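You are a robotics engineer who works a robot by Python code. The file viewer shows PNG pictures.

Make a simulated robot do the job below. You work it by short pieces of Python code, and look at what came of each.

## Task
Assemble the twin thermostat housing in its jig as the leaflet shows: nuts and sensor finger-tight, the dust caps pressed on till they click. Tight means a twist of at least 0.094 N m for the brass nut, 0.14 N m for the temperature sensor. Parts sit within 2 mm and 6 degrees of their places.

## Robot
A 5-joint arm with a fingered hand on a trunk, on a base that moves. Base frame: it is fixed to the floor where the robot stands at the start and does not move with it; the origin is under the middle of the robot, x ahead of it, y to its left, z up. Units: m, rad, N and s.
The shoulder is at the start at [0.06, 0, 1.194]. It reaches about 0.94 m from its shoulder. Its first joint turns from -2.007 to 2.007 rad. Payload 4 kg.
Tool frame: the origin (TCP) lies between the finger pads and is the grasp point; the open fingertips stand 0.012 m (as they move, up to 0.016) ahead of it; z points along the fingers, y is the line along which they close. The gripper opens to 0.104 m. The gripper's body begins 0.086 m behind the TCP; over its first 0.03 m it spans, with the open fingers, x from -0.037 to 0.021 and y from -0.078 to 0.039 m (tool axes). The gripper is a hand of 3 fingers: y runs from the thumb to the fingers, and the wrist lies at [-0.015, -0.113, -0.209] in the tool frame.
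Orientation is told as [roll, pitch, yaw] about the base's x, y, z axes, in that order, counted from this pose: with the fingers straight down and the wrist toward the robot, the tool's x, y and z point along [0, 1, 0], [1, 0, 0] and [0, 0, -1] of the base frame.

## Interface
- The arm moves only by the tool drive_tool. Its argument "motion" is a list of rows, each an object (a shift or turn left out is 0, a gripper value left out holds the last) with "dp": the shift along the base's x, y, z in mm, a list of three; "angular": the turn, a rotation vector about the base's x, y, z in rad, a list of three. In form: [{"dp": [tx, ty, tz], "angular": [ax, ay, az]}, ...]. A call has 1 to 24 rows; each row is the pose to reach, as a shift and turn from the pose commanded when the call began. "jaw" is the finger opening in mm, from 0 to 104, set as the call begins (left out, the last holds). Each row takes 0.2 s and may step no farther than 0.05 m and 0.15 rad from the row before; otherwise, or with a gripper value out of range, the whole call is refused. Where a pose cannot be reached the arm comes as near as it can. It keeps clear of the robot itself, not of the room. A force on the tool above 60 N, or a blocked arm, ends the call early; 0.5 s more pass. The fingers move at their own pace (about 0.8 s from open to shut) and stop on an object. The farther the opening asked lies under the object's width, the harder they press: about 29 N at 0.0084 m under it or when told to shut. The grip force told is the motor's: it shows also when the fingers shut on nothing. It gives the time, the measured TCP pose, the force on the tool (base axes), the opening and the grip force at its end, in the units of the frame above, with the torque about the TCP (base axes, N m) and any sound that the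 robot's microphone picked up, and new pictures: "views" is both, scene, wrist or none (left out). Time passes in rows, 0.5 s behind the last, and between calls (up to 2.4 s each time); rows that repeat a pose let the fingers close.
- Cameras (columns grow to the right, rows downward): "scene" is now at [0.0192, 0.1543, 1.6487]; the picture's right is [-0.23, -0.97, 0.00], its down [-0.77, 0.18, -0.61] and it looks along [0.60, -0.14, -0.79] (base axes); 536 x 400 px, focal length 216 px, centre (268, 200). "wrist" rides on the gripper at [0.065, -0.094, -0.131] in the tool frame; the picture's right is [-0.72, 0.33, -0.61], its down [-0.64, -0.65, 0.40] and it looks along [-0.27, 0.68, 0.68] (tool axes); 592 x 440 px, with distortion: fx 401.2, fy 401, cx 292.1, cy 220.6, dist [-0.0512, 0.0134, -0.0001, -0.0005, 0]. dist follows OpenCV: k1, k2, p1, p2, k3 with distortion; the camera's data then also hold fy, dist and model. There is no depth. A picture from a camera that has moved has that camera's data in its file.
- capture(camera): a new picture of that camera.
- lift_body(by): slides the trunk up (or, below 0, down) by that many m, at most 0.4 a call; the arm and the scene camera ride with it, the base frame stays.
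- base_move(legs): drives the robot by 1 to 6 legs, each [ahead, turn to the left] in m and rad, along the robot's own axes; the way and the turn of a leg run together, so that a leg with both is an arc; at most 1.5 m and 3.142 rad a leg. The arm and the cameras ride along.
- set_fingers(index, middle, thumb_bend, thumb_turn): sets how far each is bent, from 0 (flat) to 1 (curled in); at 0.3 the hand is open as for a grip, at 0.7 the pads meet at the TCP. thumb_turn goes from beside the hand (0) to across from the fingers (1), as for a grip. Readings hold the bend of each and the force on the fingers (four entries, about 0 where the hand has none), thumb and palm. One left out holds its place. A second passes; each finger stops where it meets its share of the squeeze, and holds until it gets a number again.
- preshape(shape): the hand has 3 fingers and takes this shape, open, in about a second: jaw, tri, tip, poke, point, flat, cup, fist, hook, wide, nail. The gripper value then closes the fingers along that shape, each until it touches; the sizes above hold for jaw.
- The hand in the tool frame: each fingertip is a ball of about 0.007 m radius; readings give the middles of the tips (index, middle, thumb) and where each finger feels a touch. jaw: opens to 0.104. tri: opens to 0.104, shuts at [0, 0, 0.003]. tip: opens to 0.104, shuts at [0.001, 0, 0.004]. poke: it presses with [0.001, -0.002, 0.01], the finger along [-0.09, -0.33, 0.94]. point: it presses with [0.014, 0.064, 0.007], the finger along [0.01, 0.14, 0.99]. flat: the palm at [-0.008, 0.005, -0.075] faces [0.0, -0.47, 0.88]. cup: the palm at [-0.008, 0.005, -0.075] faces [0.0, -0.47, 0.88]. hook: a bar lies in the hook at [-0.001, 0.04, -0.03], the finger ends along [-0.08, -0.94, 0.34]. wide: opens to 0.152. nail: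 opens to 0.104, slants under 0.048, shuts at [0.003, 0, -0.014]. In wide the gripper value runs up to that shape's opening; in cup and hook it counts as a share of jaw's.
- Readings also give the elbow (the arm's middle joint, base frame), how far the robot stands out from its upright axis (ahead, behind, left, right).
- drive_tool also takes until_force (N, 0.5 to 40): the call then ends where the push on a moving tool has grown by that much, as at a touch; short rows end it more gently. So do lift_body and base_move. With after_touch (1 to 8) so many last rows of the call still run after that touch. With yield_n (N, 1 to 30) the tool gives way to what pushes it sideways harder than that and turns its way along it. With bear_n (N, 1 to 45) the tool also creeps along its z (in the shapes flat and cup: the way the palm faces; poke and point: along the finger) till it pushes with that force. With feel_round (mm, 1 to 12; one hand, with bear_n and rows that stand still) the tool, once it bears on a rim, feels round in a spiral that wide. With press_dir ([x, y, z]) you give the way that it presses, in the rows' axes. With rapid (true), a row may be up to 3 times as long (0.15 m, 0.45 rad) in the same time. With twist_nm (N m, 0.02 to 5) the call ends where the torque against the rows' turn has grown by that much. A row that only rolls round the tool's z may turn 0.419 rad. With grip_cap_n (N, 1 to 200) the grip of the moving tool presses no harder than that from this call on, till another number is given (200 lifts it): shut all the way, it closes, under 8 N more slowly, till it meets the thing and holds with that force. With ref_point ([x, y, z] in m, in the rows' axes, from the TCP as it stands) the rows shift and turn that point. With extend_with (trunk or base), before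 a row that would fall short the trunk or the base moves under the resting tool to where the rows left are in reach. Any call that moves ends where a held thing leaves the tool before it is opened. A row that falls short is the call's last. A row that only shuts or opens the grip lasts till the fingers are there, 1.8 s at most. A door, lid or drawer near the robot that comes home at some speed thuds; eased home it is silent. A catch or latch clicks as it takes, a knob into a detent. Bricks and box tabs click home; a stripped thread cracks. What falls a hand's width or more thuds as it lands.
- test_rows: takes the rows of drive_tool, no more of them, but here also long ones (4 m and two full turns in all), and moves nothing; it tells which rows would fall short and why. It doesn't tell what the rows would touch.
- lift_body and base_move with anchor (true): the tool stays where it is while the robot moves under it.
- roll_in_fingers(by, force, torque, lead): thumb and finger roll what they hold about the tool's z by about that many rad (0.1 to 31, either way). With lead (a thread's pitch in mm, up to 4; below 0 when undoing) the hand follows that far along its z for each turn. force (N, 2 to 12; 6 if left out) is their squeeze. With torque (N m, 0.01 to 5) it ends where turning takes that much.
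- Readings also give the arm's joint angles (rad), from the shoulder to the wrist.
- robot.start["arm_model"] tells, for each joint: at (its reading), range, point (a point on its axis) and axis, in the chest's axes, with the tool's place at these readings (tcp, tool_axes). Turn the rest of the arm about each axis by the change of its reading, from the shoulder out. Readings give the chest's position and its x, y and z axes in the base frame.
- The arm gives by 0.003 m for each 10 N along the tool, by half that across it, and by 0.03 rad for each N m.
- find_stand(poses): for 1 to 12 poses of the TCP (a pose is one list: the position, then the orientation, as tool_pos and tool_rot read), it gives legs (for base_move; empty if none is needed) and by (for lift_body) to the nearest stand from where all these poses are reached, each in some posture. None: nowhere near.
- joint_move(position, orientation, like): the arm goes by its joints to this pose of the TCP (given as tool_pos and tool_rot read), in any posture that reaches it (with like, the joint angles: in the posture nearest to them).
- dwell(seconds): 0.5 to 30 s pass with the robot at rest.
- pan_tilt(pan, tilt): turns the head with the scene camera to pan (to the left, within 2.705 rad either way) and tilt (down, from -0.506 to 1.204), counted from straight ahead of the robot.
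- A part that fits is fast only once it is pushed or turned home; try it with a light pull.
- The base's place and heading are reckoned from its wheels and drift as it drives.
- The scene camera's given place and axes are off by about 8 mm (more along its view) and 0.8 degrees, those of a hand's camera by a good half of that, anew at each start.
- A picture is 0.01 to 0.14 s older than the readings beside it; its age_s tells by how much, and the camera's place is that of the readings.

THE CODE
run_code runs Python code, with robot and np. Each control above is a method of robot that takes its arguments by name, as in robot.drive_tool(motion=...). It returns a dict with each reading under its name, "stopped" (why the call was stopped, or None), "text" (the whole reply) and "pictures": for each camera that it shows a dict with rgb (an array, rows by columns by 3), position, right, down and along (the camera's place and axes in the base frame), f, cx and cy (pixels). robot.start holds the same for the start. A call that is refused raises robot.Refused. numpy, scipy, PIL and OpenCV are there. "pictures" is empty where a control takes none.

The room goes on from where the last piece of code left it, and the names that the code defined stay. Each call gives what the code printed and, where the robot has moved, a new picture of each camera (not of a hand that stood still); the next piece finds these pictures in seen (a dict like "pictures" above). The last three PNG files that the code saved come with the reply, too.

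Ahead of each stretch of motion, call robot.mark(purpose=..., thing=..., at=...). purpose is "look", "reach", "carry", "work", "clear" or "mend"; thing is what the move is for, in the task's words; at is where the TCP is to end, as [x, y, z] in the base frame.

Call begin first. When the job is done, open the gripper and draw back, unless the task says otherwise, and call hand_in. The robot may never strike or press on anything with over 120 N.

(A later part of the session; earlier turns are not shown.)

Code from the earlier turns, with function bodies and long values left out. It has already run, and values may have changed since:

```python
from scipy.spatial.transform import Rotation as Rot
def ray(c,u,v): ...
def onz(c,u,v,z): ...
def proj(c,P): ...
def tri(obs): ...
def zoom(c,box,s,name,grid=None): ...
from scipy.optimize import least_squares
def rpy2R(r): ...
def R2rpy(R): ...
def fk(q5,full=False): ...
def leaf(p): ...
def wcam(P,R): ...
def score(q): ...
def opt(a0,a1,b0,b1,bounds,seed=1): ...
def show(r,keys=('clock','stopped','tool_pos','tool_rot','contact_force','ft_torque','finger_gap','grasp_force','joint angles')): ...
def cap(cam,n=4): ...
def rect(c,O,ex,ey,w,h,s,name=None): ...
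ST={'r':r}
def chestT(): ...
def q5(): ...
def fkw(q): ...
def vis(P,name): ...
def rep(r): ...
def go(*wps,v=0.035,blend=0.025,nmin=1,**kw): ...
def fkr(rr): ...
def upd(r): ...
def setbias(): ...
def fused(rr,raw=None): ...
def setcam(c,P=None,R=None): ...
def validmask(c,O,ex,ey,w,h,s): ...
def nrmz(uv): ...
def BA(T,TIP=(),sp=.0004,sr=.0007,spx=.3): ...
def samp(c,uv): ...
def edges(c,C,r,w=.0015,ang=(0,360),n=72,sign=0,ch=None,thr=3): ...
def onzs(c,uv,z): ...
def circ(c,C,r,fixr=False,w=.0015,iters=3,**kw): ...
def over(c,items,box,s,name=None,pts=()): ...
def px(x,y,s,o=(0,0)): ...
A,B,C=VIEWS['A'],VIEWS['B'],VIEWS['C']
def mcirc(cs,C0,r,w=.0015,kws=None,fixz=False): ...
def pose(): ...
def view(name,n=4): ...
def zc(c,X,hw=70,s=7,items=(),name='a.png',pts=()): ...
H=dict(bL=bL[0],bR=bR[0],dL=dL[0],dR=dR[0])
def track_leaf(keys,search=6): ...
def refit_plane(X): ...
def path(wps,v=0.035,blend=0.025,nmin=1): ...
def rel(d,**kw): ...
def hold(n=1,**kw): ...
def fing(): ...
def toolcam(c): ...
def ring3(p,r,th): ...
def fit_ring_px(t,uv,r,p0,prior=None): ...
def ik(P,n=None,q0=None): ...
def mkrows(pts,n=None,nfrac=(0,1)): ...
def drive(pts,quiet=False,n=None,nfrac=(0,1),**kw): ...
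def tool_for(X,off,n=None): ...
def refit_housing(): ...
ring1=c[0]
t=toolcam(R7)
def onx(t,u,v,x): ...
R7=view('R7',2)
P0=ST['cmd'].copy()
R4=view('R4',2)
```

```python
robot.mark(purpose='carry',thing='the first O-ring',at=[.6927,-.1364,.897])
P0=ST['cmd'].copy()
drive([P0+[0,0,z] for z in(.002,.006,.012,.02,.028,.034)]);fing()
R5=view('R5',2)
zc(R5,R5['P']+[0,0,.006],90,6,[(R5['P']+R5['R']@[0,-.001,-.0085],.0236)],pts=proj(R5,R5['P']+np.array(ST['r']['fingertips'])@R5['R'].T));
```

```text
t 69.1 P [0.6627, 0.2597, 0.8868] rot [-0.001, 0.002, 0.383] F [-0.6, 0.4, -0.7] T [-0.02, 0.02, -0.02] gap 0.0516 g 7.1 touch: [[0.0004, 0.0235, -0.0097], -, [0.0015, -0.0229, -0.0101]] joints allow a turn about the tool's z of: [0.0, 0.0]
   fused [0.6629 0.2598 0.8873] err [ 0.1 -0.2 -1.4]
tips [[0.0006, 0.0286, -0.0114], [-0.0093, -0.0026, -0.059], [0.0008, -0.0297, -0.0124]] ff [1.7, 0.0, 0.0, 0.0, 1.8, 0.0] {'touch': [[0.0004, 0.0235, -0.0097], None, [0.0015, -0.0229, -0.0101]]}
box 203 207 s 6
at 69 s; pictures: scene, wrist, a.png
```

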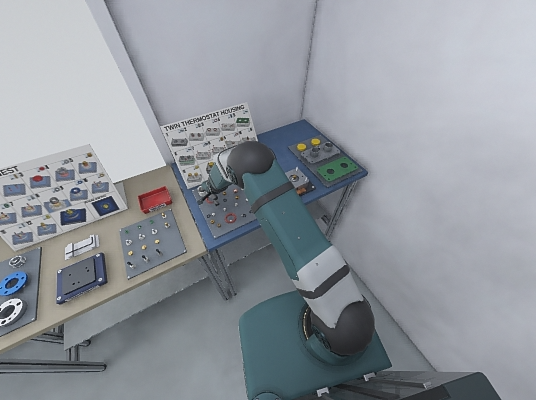

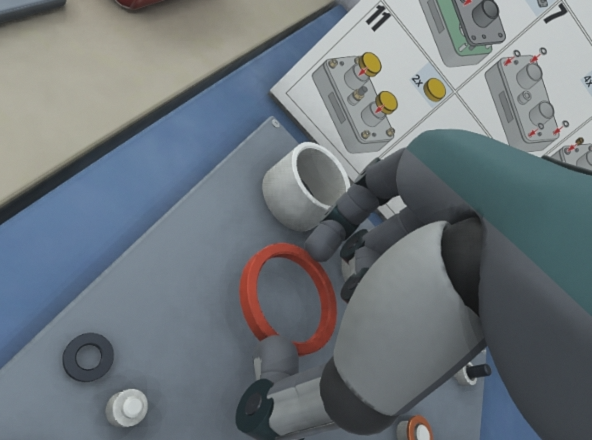

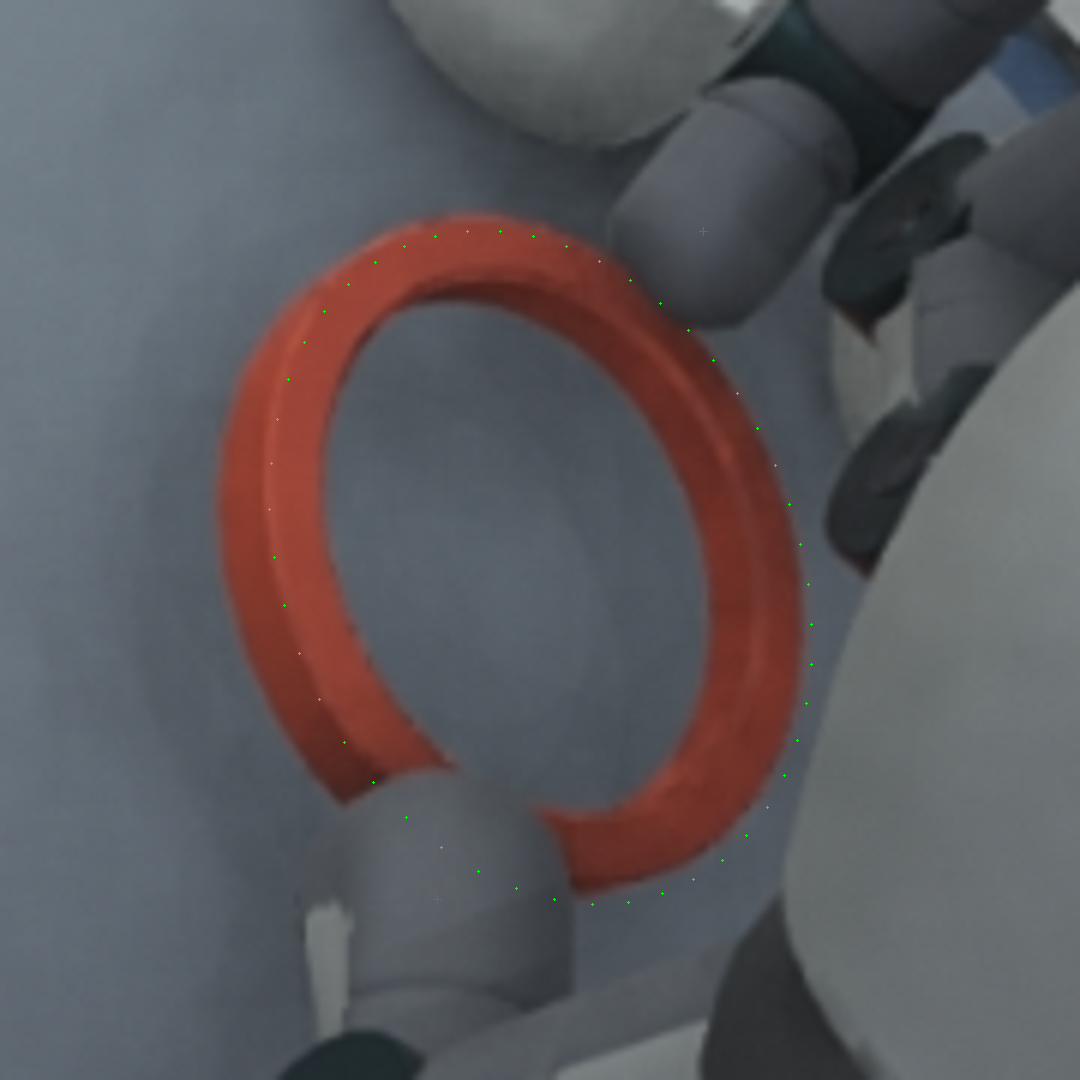

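```python
t=toolcam(R5)
def fit_held_ring(c,p0):
    t=toolcam(c)
    def E(p,r,dz,ang,sign):
        Rr=Rot.from_rotvec([p[3],p[4],0]).as_matrix();t2=dict(t)
        # camera in ring frame
        t2['position']=Rr.T@(t['position']-p[:3]);t2['right']=Rr.T@t['right'];t2['down']=Rr.T@t['down'];t2['along']=Rr.T@t['along']
        return t2,edges(t2,[0,0,dz],r,w=.0012,ang=ang,n=30,sign=sign,ch=(1,-1,0),thr=4)
    p=np.array(p0,float)
    spec=[(.0236,0,(40,70),-1),(.0236,0,(115,200),-1),(.0236,.005,(-60,10),-1),(.0186,0,(-50,10),1),(.0186,.005,(70,170),1)]
    for it in range(3):
        Es=[E(p,*s)[1] for s in spec]
        def f(p):
            n=Rot.from_rotvec([p[3],p[4],0]).apply([0,0,1]);o=[]
            for (r,dz,_,_),e in zip(spec,Es):
                if len(e)==0: continue
                N=nrmz(e)@np.array([t['right'],t['down'],t['along']]);c0=p[:3]+n*dz;s=((c0-t['position'])@n)/(N@n);o+=list((np.linalg.norm(t['position']+N*s[:,None]-c0,axis=1)-r)*1000)
            return np.r_[o,(p[2]-p0[2])*1000*.5]
        s=least_squares(f,p,x_scale=[.001]*3+[.02]*2,loss='soft_l1',f_scale=.15);p=s.x
    return p,np.median(np.abs(s.fun)),np.concatenate(Es)
pr,e,Es=fit_held_ring(R5,[.001,0,-.0085,0,0]);print(pr,e,np.degrees(pr[3:]))
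nr=Rot.from_rotvec([pr[3],pr[4],0]).apply([0,0,1]);rb=pr[:3]+nr*.005
Pt=tool_for(H['bR']+[0,0,.004],rb);print(Pt)
go([ST['cmd'][0],ST['cmd'][1]-.01,.945],[Pt[0],Pt[1]+.003,.945],Pt+[0,0,.022],blend=.04,v=.03)
go(Pt,v=.008,until_force=2.5)
R8=view('R8');fing()
pr,e,Es=fit_held_ring(R8,pr);print(pr,e,np.degrees(pr[3:]));nr=Rot.from_rotvec([pr[3],pr[4],0]).apply([0,0,1]);rb=pr[:3]+nr*.005
print('ring bottom',R8['P']+R8['R']@rb)
zc(R8,H['bR'],90,6,[(H['bR'],.024)],pts=Es);
```

```text
[ 0.0011 -0.     -0.008  -0.0002 -0.0142] 0.07902725796338217 [-0.0109 -0.8163]
[ 0.6925 -0.1374  0.901 ]
t 72.9 P [0.6918, -0.1371, 0.9219] rot [0.002, -0.002, -0.243] F [0.2, -0.1, -0.3] T [-0.01, 0.0, 0.02] gap 0.0512 g 7.2 touch: [[0.0002, 0.0232, -0.0101], -, [0.0015, -0.0226, -0.0094]] joints allow a turn about the tool's z of: [0.0, 0.0]
   fused [ 0.6921 -0.1375  0.922 ] err [-0.3 -0.1 -1. ]
t 74.5 P [0.6918, -0.1387, 0.8978] rot [0.001, -0.002, -0.241] F [-0.5, 0.2, -0.4] T [0.02, -0.01, 0.01] gap 0.0512 g 6.8 touch: [[0.0009, 0.0233, -0.0106], -, [0.0004, -0.0229, -0.0101]] joints allow a turn about the tool's z of: [0.0, 0.0]
   fused [ 0.6913 -0.1388  0.8978] err [-1.1 -1.4 -3.2]
tips [[0.0011, 0.0278, -0.0119], [-0.0093, -0.0026, -0.059], [0.0008, -0.0297, -0.0124]] ff [1.9, 0.0, 0.0, 0.0, 1.8, 0.0] {'touch': [[0.0009, 0.0233, -0.0106], None, [0.0004, -0.0229, -0.0101]]}
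[ 0.0009  0.0002 -0.0077 -0.0133 -0.0189] 0.06279888856504379 [-0.7645 -1.0821]
ring bottom [ 0.6917 -0.138   0.9009]
box 193 205 s 6
at 75 s; pictures: scene, wrist, a.png
```

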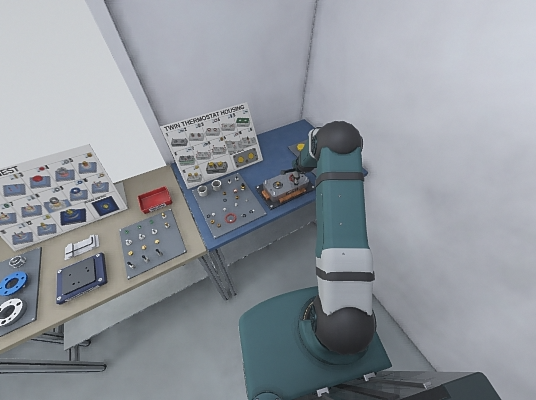

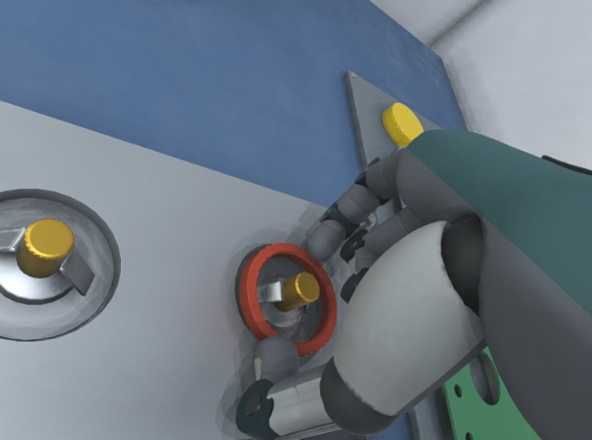

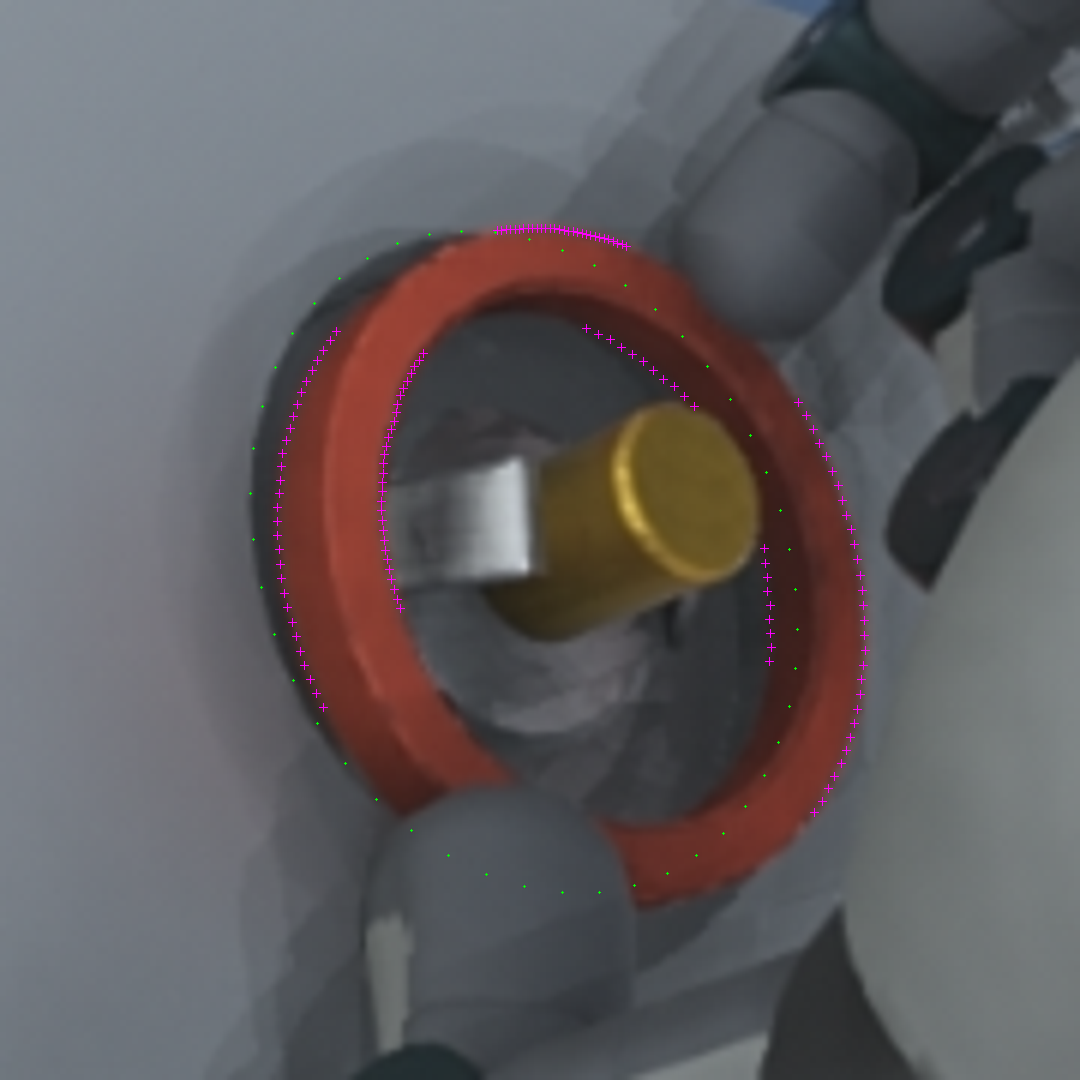

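```python
def ring_off(c,Hb,ang=(70,175)):
    global pr,rb
    pr,e,Es=fit_held_ring(c,pr);nr=Rot.from_rotvec([pr[3],pr[4],0]).apply([0,0,1]);rb=pr[:3]+nr*.005
    cur=c['P']+c['R']@rb;b=circ(c,Hb,.024,fixr=True,ang=ang,sign=1,w=.001,ch=(0,1,1));print('ring',cur,'bore',b[0],b[2],len(b[3]),'d',(b[0]-cur)*1000)
    return b[0]-cur,b
ST['cmd']=R8['P'].copy()
d,b=ring_off(R8,H['bR'],(55,150))
drive([ST['cmd']+[d[0],d[1],0]]*2)
R9=view('R9');d,b=ring_off(R9,H['bR'],(70,170))
zc(R9,H['bR'],70,8,[(b[0],.024),(R9['P']+R9['R']@rb,.0236,(255,255,0))],pts=b[3][::3]);
```

```text
ring [ 0.6917 -0.1381  0.9009] bore [ 0.6924 -0.1365  0.9   ] 0.03530768687139141 72 d [ 0.6484  1.6313 -0.8605]
t 75.1 P [0.6917, -0.137, 0.8969] rot [0.002, -0.002, -0.241] F [0.7, -0.1, 0.2] T [0.01, -0.01, 0.01] gap 0.0512 g 7.9 touch: [[0.0003, 0.0229, -0.0108], -, [0.0012, -0.0229, -0.0101]] joints allow a turn about the tool's z of: [0.0, 0.0]
   fused [ 0.6921 -0.137   0.8979] err [ 0.3  0.1 -0.3]
ring [ 0.6929 -0.1366  0.9007] bore [ 0.6928 -0.1365  0.9   ] 0.03694966359769555 65 d [-0.1038  0.0734 -0.6772]
box 215 229 s 8
at 75 s; pictures: scene, wrist, a.png
```

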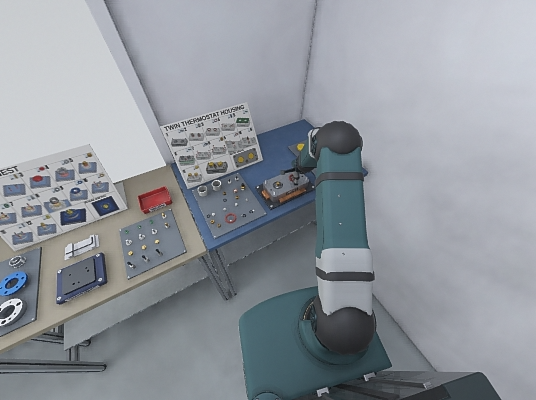

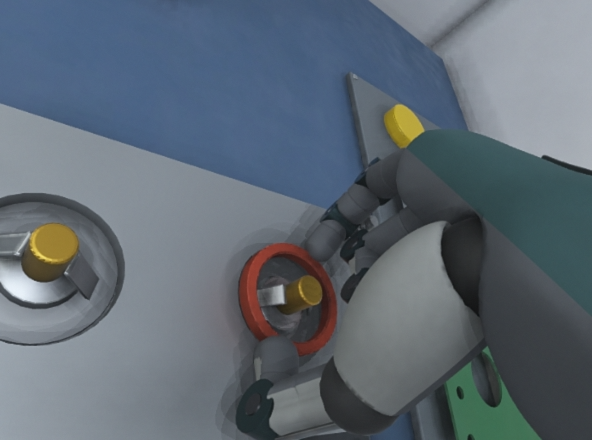

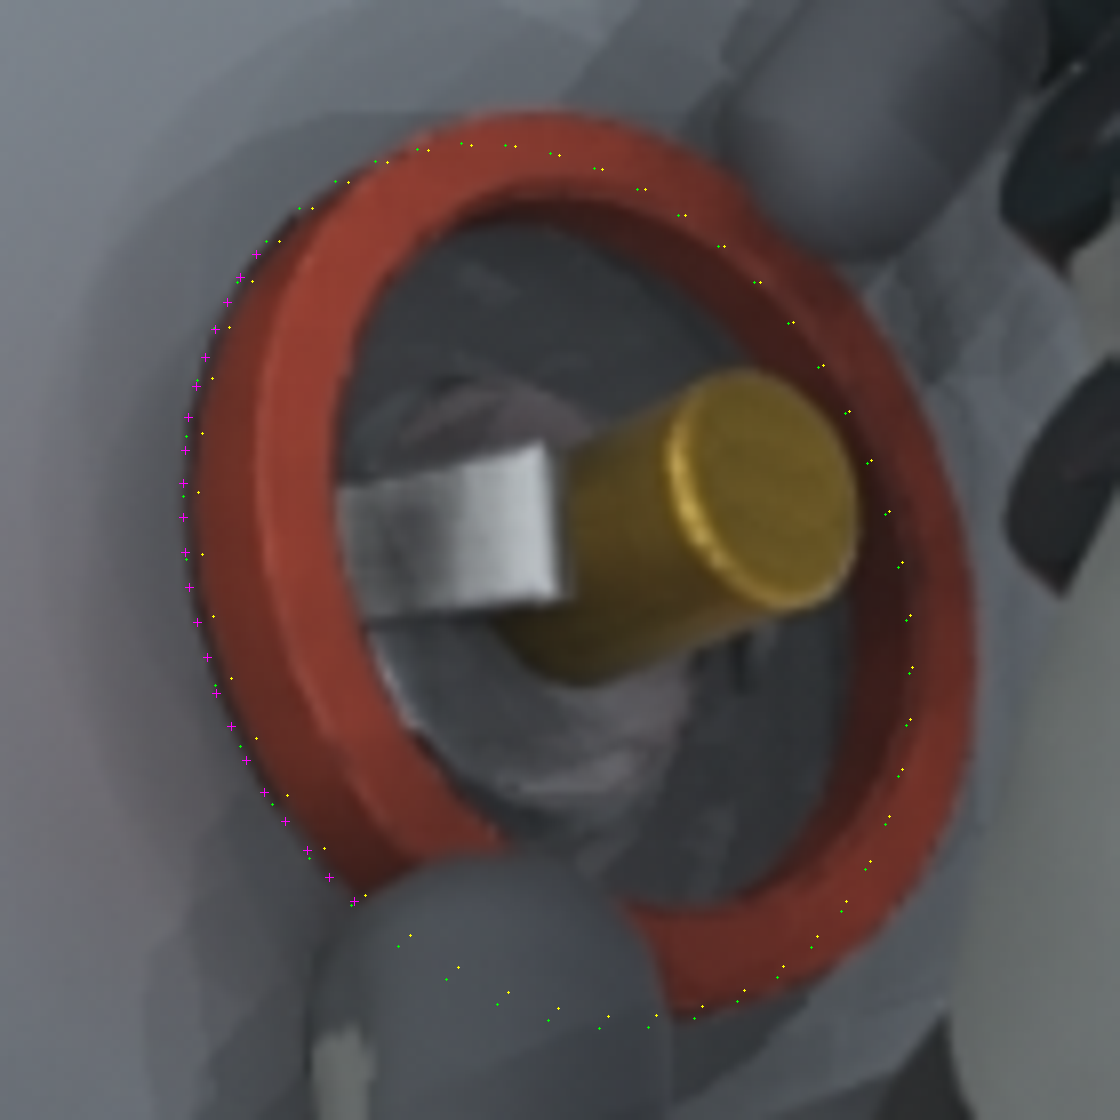

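```python
P0=ST['cmd'].copy()
drive([P0+[0,0,-.001],P0+[0,0,-.002]],until_force=1.5)
robot.mark(purpose='clear',thing='the first O-ring',at=(ST['cmd']+[0,0,.04]).tolist())
P0=ST['cmd'].copy()
drive([P0+[0,0,.001],P0+[0,0,.002],P0+[0,0,.002]],jaw=55);fing()
R10=view('R10',2)
zc(R10,H['bR'],70,8,[(b[0],.024),(b[0]-[0,0,.0015],.0236,(255,255,0))]);
```

```text
t 75.7 P [0.6932, -0.1364, 0.8971] rot [0.002, -0.002, -0.241] F [-0.1, -0.5, 0.2] T [-0.02, 0.05, 0.0] gap 0.0512 g 6.7 touch: [[0.0001, 0.0231, -0.0106], -, [0.0016, -0.0239, -0.0093]] joints allow a turn about the tool's z of: [0.0, 0.0]
   fused [ 0.6929 -0.1368  0.8975] err [1.  0.3 1.3]
t 76.6 P [0.6937, -0.1346, 0.8979] rot [0.004, -0.004, -0.241] F [-0.3, 0.1, 1.0] T [0.03, -0.06, 0.03] gap 0.054 g 0.0 touch: [[0.0036, 0.0288, -0.001], -, -] joints allow a turn about the tool's z of: [0.0, 0.0]
   fused [ 0.6933 -0.1354  0.898 ] err [ 1.4  1.7 -0.2]
tips [[0.0007, 0.0298, -0.0092], [-0.0092, -0.0025, -0.0581], [0.0007, -0.0309, -0.0098]] ff [1.2, 0.1, 0.0, 0.0, 0.2, 0.1] {'touch': [[0.0036, 0.0288, -0.001], None, None]}
box 218 232 s 8
at 77 s; pictures: scene, wrist, a.png
```

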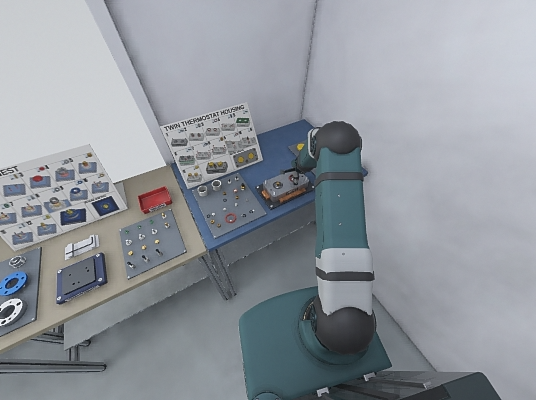

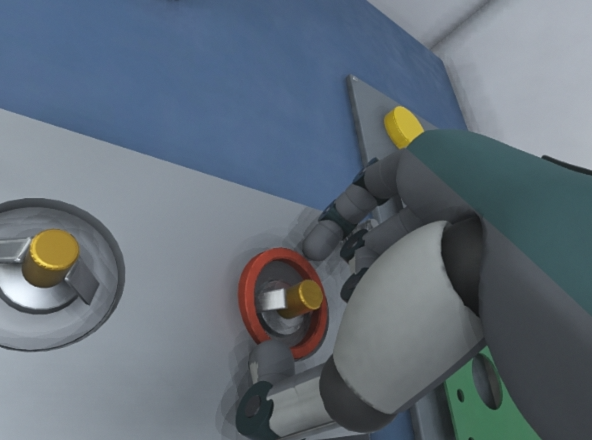

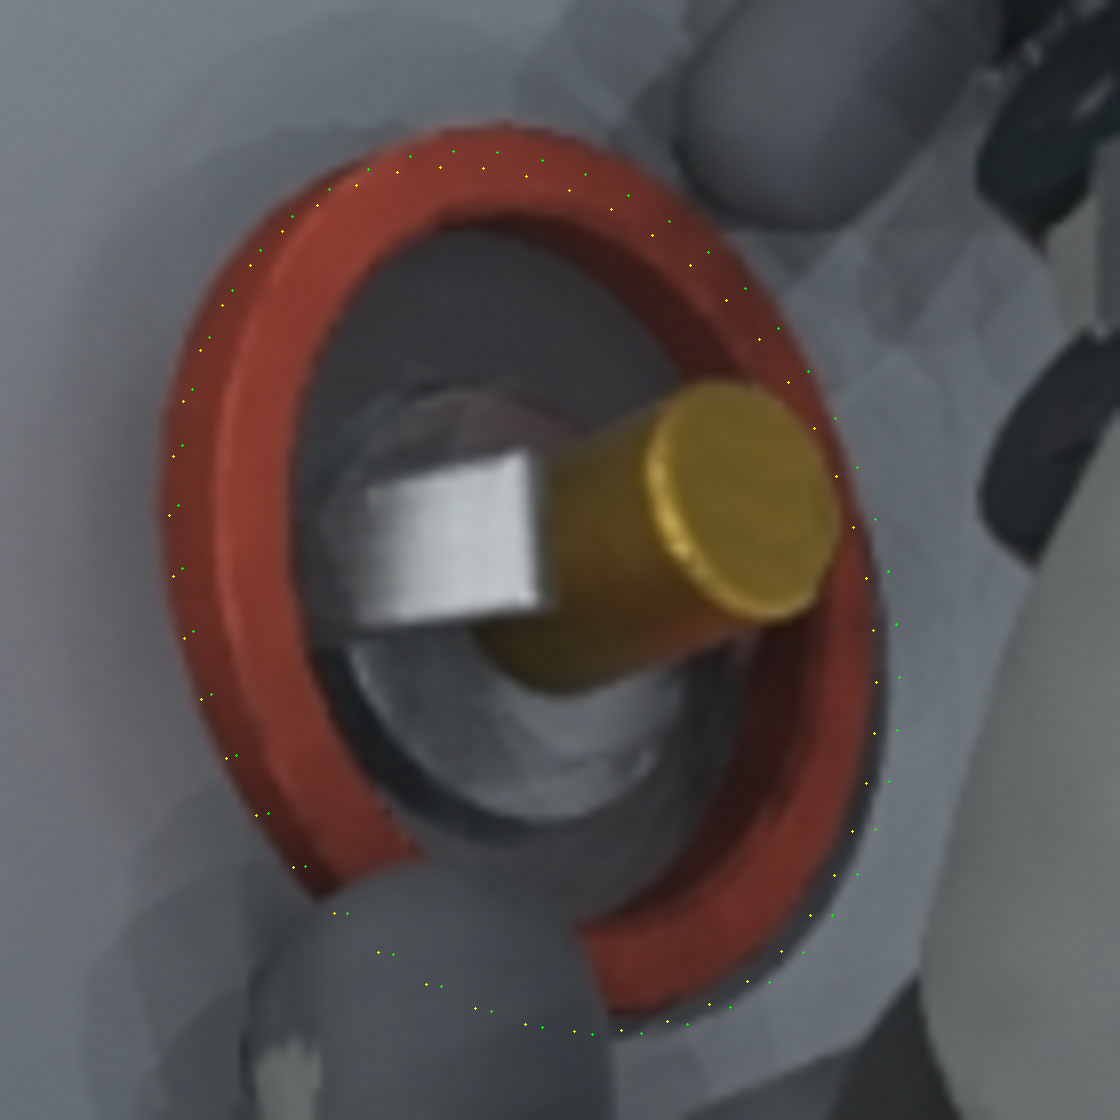

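```python
o=(218,232);t=toolcam(R10)
uv=[px(x,y,8,o) for x,y in[(500,122),(600,148),(700,228),(790,345),(850,490),(873,640),(855,800),(790,925),(700,997),(625,1016),(400,145),(310,215),(245,330),(217,470),(228,620),(280,770)]]
p_,e=fit_ring_px(t,uv,.0236,[.001,0,-.004,0,.1]);n_=R10['R']@Rot.from_rotvec([p_[3],p_[4],0]).apply([0,0,1]);print(p_,e,R10['P']+R10['R']@p_[:3],-n_)
b=circ(R10,H['bR'],.024,fixr=True,ang=(-130,-60),sign=1,w=.001,ch=(0,1,1));print(b[:3],circ(R10,H['bL'],.024,ang=(-150,60),sign=1)[:3])
```

```text
[-0.0003 -0.0004 -0.0032 -0.0015  0.1132] 0.12762451510201922 [ 0.6927 -0.1356  0.9019] [-0.0316 -0.1128  0.9931]
(array([ 0.6924, -0.1357,  0.9   ]), 0.024, 0.03987556333806541) (array([ 0.6663, -0.0479,  0.9   ]), np.float64(0.023968633351628174), 0.03151704187350293)
at 77 s; pictures: none, as the robot has not moved
```

```python
robot.mark(purpose='mend',thing='the first O-ring',at=(H['bR']+R10['R']@[.026,0,0]-[0,0,.004]).tolist())
ST['cmd']=R10['P'].copy();ux=R10['R'][:,0];Pc=np.r_[H['bR'][:2],0]
go(ST['cmd']+[0,0,.008],Pc+ux*.03+[0,0,.906],v=.012,blend=.005)
go(Pc+ux*.033+[0,0,.903],Pc+ux*.033+[0,0,.890],v=.004,jaw=16,until_force=1.5);fing()
R11=view('R11',2)
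zc(R11,H['bR']+ux*.012,90,6,[(H['bR'],.024)],pts=proj(R11,R11['P']+np.array(ST['r']['fingertips'])@R11['R'].T));
```

```text
t 77.9 P [0.6984, -0.1075, 0.9063] rot [0.003, 0.001, -0.196] F [-0.1, -0.5, -1.1] T [-0.01, -0.02, 0.01] gap 0.0546 g 0.1 joints allow a turn about the tool's z of: [0.0, 0.0]
   fused [ 0.6988 -0.1078  0.9067] err [-1.  -0.5  0.6]
t 79.4 P [0.7011, -0.1041, 0.8931] rot [0.003, -0.002, -0.187] F [-0.1, -0.2, -0.1] T [0.01, -0.02, 0.01] gap 0.0171 g 6.8 joints allow a turn about the tool's z of: [0.0, 0.0] stopped in row 5: the force on the tool changed by as much as was asked; the commanded pose now lies on the row's line, as far along as the tool got
   fused [ 0.701  -0.1047  0.8939] err [0. 0. 0.]
tips [[0.0031, 0.012, -0.0155], [-0.0095, -0.0035, -0.0498], [0.0017, -0.0149, -0.0164]] ff [0.0, 0.0, 0.0, 0.0, 0.0, 0.0] {}
box 235 238 s 6
at 79 s; pictures: scene, wrist, a.png
```

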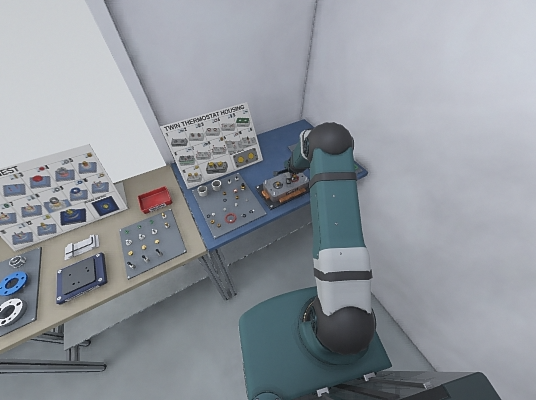

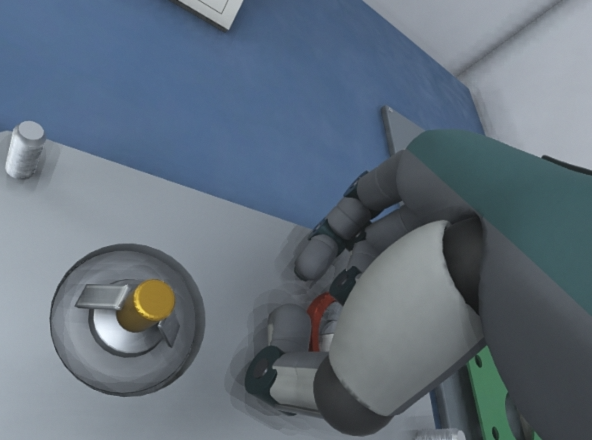

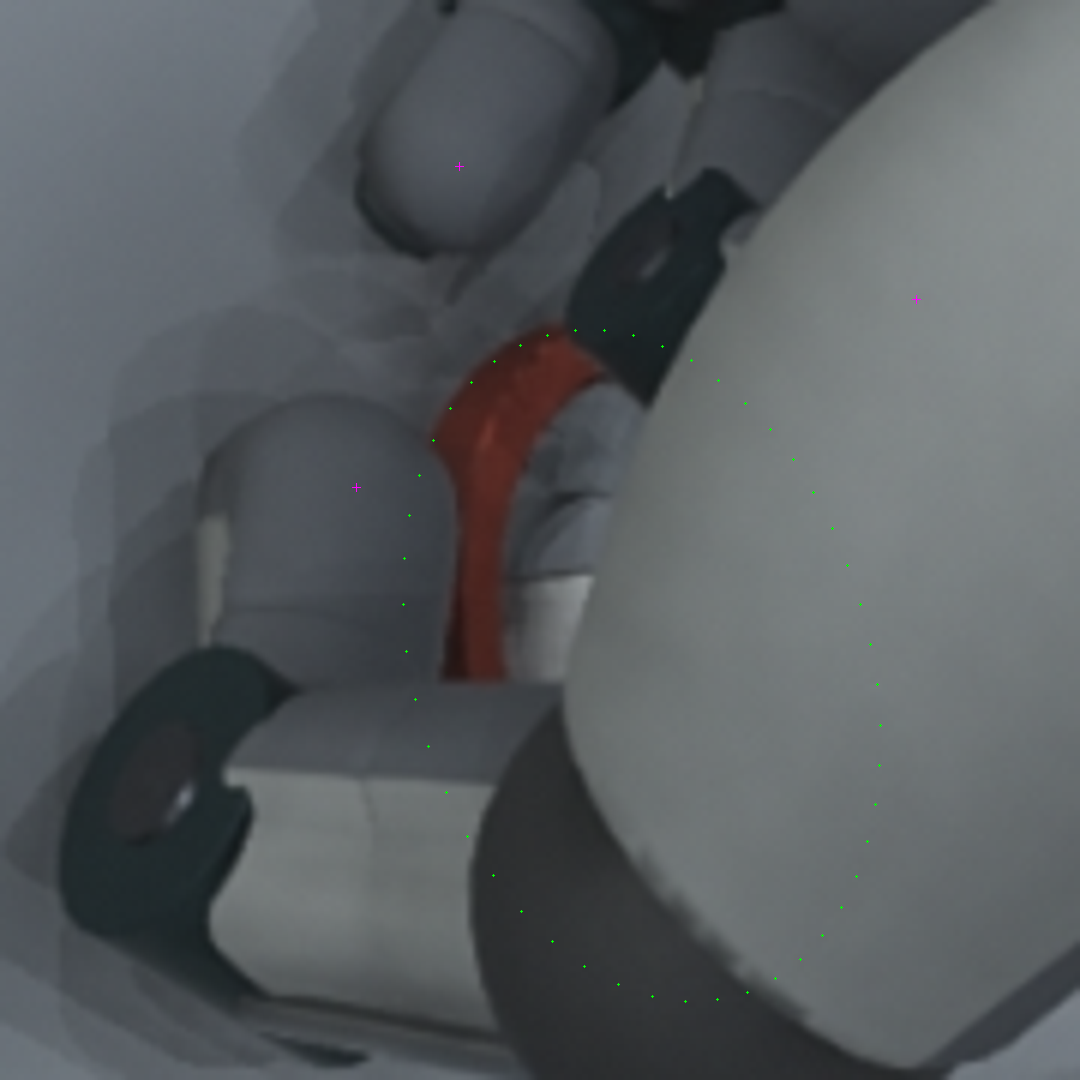

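```python
P0=ST['cmd'].copy();ux=R11['R'][:,0]
drive([P0+[0,0,.0006]-ux*d for d in(.003,.006,.008,.0095,.011)],until_force=2.5);fing()
R12=view('R12',2)
zc(R12,H['bR']+ux*.012,90,6,[(H['bR'],.024)],pts=proj(R12,R12['P']+np.array(ST['r']['fingertips'])@R12['R'].T));
```

```text
t 80.9 P [0.6975, -0.1156, 0.8956] rot [0.002, -0.002, -0.204] F [-0.1, 0.1, -0.8] T [0.03, 0.01, 0.02] gap 0.0164 g 0.0 joints allow a turn about the tool's z of: [0.0, 0.0]
   fused [ 0.6981 -0.1158  0.8953] err [-0.8 -0.3  0.8]
tips [[0.0028, 0.0149, -0.0137], [-0.0087, -0.0038, -0.0483], [0.0019, -0.0162, -0.0156]] ff [0.0, 0.1, 0.0, 0.1, 0.0, 0.1] {}
box 215 224 s 6
at 81 s; pictures: scene, wrist, a.png
```

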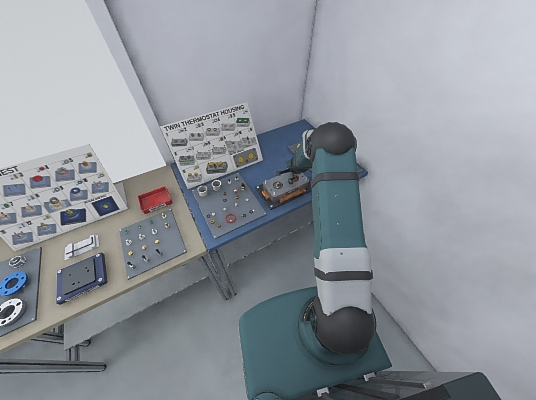

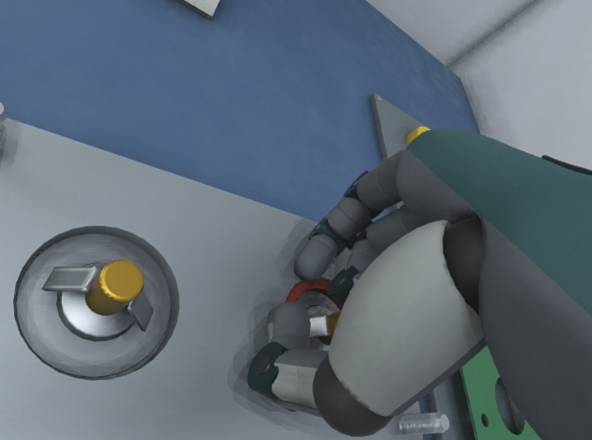

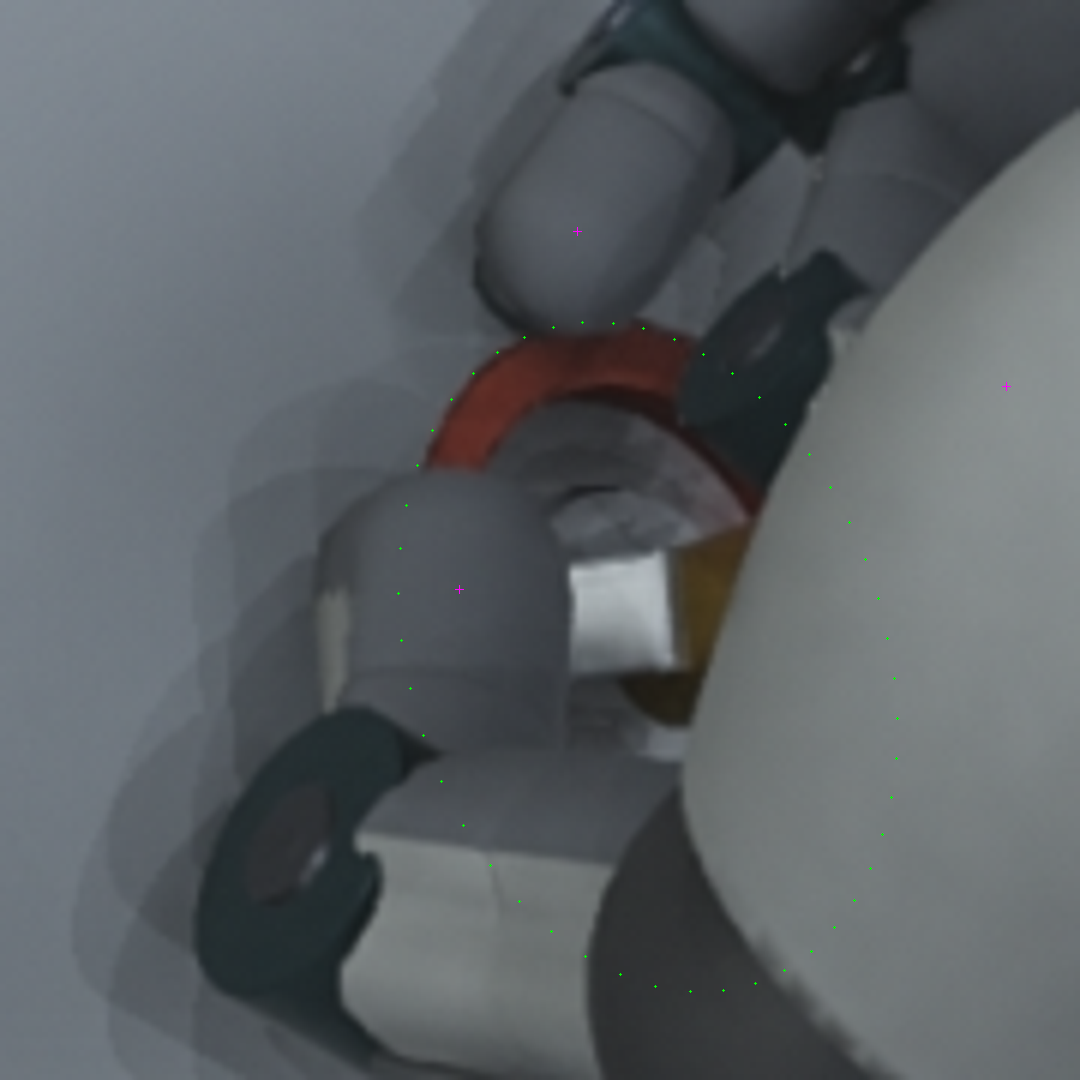

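```python
robot.mark(purpose='clear',thing='the first O-ring',at=[.69,-.13,.95])
go(ST['cmd']+[0,0,.03],[.69,-.125,.95],v=.025)
R13=view('R13',2)
zc(R13,H['bR'],60,7,[(H['bR'],.024)],'b.png');
ring2=circ(C,onz(C,*px(376,808,3),.863),.0236,w=.002,ch=(1,-1,0),sign=-1)[0];print(ring2)
robot.mark(purpose='reach',thing='the second O-ring',at=[ring2[0],ring2[1],.858])
Pg=tool_for(ring2,[.0005,0,0])
go([.6,.1,.945],np.r_[Pg[:2],.92],np.r_[Pg[:2],.885],jaw=56,blend=.04);fing()
S_=view('S1');c=circ(S_,ring2,.0236,w=.003,ch=(1,-1,0),sign=-1,ang=(-60,150));print(c[:3]);ring2=c[0]
zc(S_,ring2,110,5,[(ring2,.0236)]);
```

```text
t 82.2 P [0.6909, -0.1244, 0.9506] rot [0.001, -0.004, -0.22] F [1.0, -0.4, 0.3] T [0.02, 0.02, -0.01] gap 0.0164 g 0.0 joints allow a turn about the tool's z of: [0.0, 0.0]
   fused [ 0.6905 -0.1255  0.9504] err [ 0.5 -0.5  0.4]
box 184 271 s 7
[0.5613 0.1914 0.863 ]
t 85.2 P [0.5605, 0.1907, 0.8855] rot [0.003, 0.0, 0.332] F [0.0, 0.7, 0.2] T [-0.01, 0.0, 0.0] gap 0.056 g 0.1 joints allow a turn about the tool's z of: [0.0, 0.0]
   fused [0.561  0.1906 0.8853] err [-0.4 -0.3  0.3]
tips [[-0.0007, 0.0354, -0.0083], [-0.009, -0.0045, -0.0467], [0.0003, -0.0356, -0.0088]] ff [0.0, 0.1, 0.0, 0.0, 0.0, 0.0] {}
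(array([0.5616, 0.1918, 0.863 ]), np.float64(0.02371777908079619), 0.05098576467681658)
box 144 202 s 5
at 85 s; pictures: scene, wrist, b.png, a.png
```

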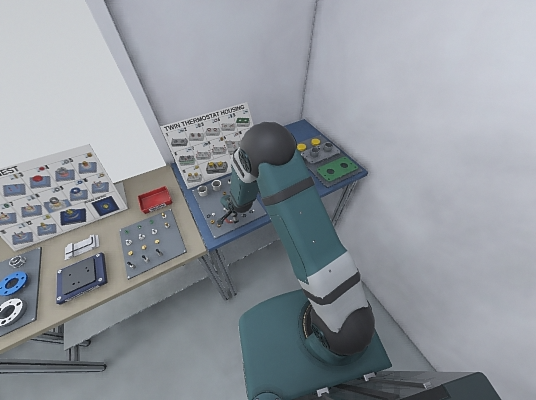

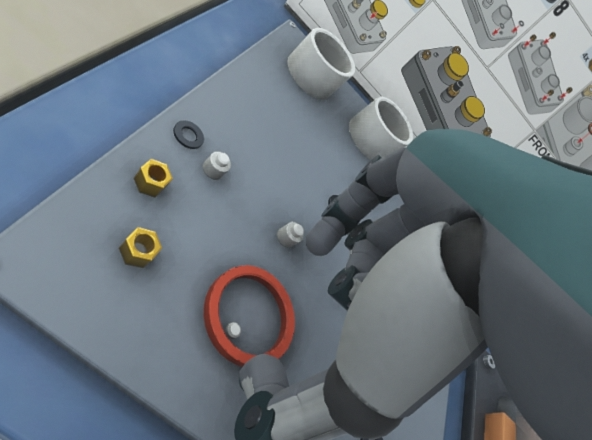

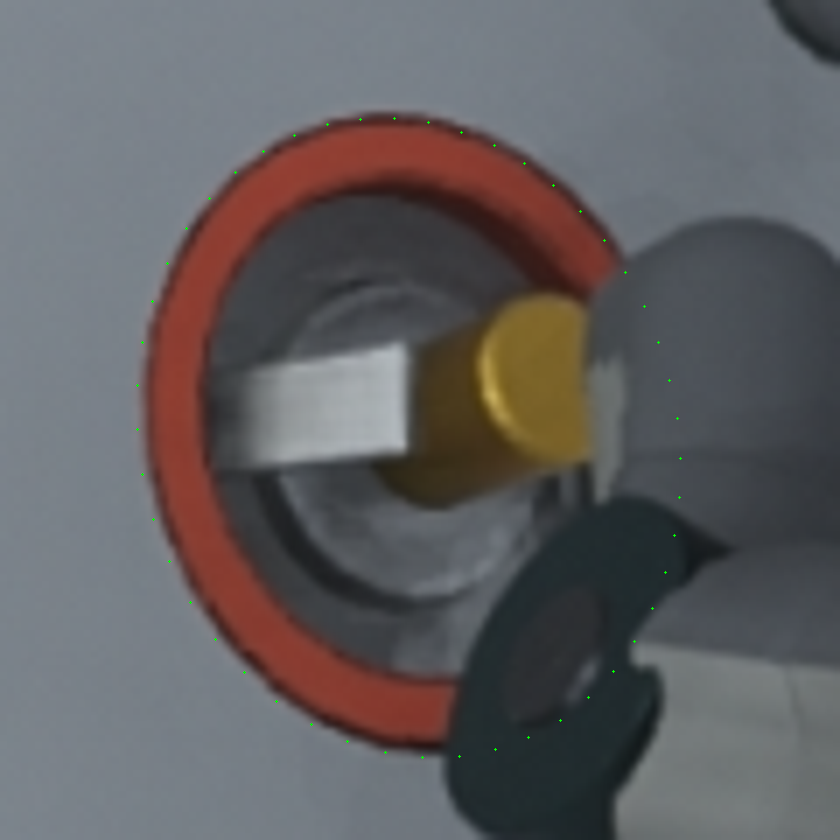

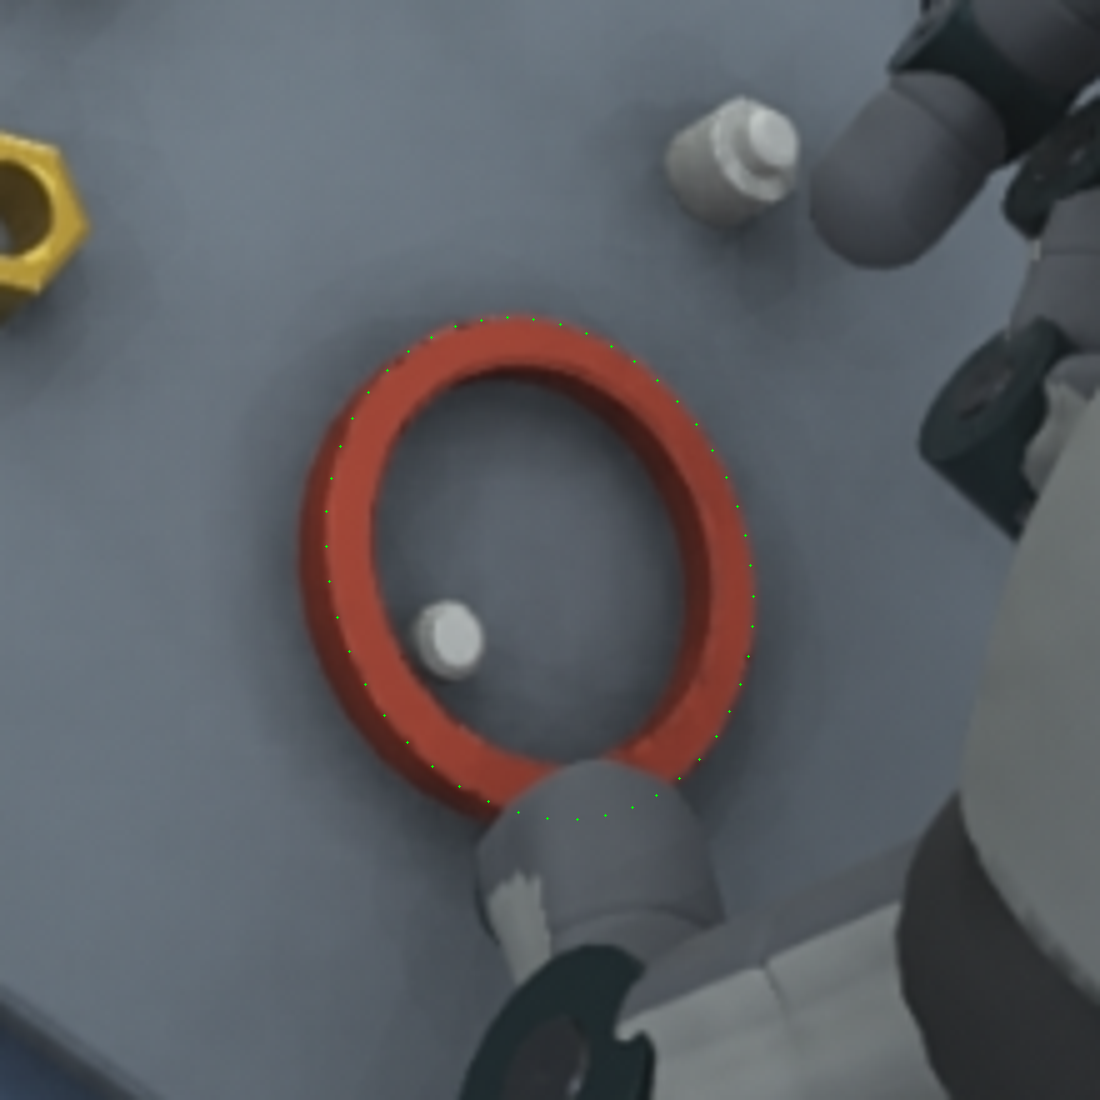

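```python
Pg=tool_for(ring2,[.0005,-.0003,0])
go(np.r_[Pg[:2],.868],np.r_[Pg[:2],.862],v=.01,blend=.005)
go(np.r_[Pg[:2],.854],v=.003,until_force=2.5);fing()
P0=ST['cmd'].copy()
drive([P0+[0,0,-.0012],P0+[0,0,-.0024],P0+[0,0,-.003]],jaw=50.5);fing()
hold(3,bear_n=4)
hold(2,jaw=0,grip_cap_n=7,bear_n=4);fing()
robot.mark(purpose='carry',thing='the second O-ring',at=[.6668,-.0481,.897])
P0=ST['cmd'].copy()
drive([P0+[0,0,z] for z in(.002,.006,.012,.02,.028,.034)]);fing()
S_=view('S2',2)
pr,e,Es=fit_held_ring(S_,[.001,0,-.008,0,0]);print(pr,e,np.degrees(pr[3:]))
zc(S_,S_['P']+[0,0,.006],90,6,[],pts=Es);
```

```text
t 86.6 P [0.5615, 0.1925, 0.862] rot [0.004, 0.0, 0.332] F [-0.2, 0.8, 0.5] T [-0.01, 0.02, -0.07] gap 0.056 g 0.0 joints allow a turn about the tool's z of: [0.0, 0.0]
   fused [0.5618 0.1921 0.8628] err [-0.2  0.7  0.8]
t 87.7 P [0.5606, 0.1911, 0.859] rot [0.003, -0.001, 0.331] F [0.0, -0.3, 2.1] T [0.04, -0.06, 0.0] gap 0.0558 g 0.0 touch: [[0.0008, 0.0525, -0.0123], -, -] joints allow a turn about the tool's z of: [0.0, 0.0] stopped in row 3: the force on the tool changed by as much as was asked; the commanded pose now lies on the row's line, as far along as the tool got
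   fused [0.5611 0.1915 0.8591] err [0. 0. 0.]
tips [[-0.0007, 0.0354, -0.0083], [-0.009, -0.0045, -0.0467], [0.0003, -0.0356, -0.0088]] ff [1.8, 0.1, 0.1, 0.0, 0.0, 0.0] {'touch': [[0.0008, 0.0525, -0.0123], None, None]}
t 88.8 P [0.5622, 0.1911, 0.857] rot [0.002, 0.001, 0.335] F [0.5, 0.6, 0.9] T [-0.01, 0.02, -0.02] gap 0.0532 g 5.9 touch: [[0.0024, 0.0272, -0.0028], -, [-0.0002, -0.0242, -0.0083]] joints allow a turn about the tool's z of: [0.0, 0.0]
   fused [0.5617 0.1915 0.8567] err [ 0.7 -0.   0.6]
tips [[-0.0002, 0.03, -0.0106], [-0.0087, -0.0036, -0.0547], [-0.0004, -0.0298, -0.011]] ff [1.3, 0.0, 0.0, 0.0, 0.4, 0.0] {'touch': [[0.0024, 0.0272, -0.0028], None, [-0.0002, -0.0242, -0.0083]]}
t 89.9 P [0.5614, 0.1913, 0.8553] rot [0.005, -0.003, 0.331] F [-0.5, -0.5, 2.7] T [0.02, -0.05, 0.01] gap 0.0511 g 3.9 mean force: [-0.31, -0.17, 1.76] touch: [[0.0008, 0.0508, -0.0158], -, [-0.0017, -0.0232, -0.0083]] joints allow a turn about the tool's z of: [0.0, 0.0]
   fused [0.5611 0.1914 0.8545] err [0. 0. 0.]
t 91.2 P [0.5609, 0.1918, 0.8525] rot [0.005, -0.001, 0.331] F [-1.1, -1.8, 2.4] T [-0.01, -0.05, 0.0] gap 0.0411 g 5.3 mean force: [-0.89, -0.88, 2.35] touch: [[0.0019, 0.0234, -0.0102], -, [0.0012, -0.0224, -0.0109]] joints allow a turn about the tool's z of: [0.0, 0.0]
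   fused [0.5612 0.1918 0.8528] err [0. 0. 0.]
tips [[0.0014, 0.0273, -0.0132], [-0.0086, -0.0017, -0.0582], [0.0011, -0.0276, -0.014]] ff [6.2, 0.1, 0.0, 0.1, 5.9, 0.0] {'touch': [[0.0019, 0.0234, -0.0102], None, [0.0012, -0.0224, -0.0109]]}
t 92.9 P [0.5613, 0.1911, 0.8859] rot [0.002, 0.0, 0.332] F [0.0, 0.8, -1.1] T [-0.03, 0.01, -0.03] gap 0.0411 g 6.7 touch: [[0.0028, 0.0243, -0.0067], -, [0.0011, -0.0231, -0.0081]] joints allow a turn about the tool's z of: [0.0, 0.0]
   fused [0.5618 0.191  0.8863] err [ 0.6 -0.8 -0.5]
tips [[0.0014, 0.0273, -0.0132], [-0.0084, -0.0024, -0.0579], [0.001, -0.0277, -0.0153]] ff [5.8, 0.0, 0.0, 0.0, 5.5, 0.1] {'touch': [[0.0028, 0.0243, -0.0067], None, [0.0011, -0.0231, -0.0081]]}
[ 0.002   0.0013 -0.0083  0.0573  0.0043] 0.06462657263844179 [3.2825 0.2439]
box 203 207 s 6
at 93 s; pictures: scene, wrist, a.png
```

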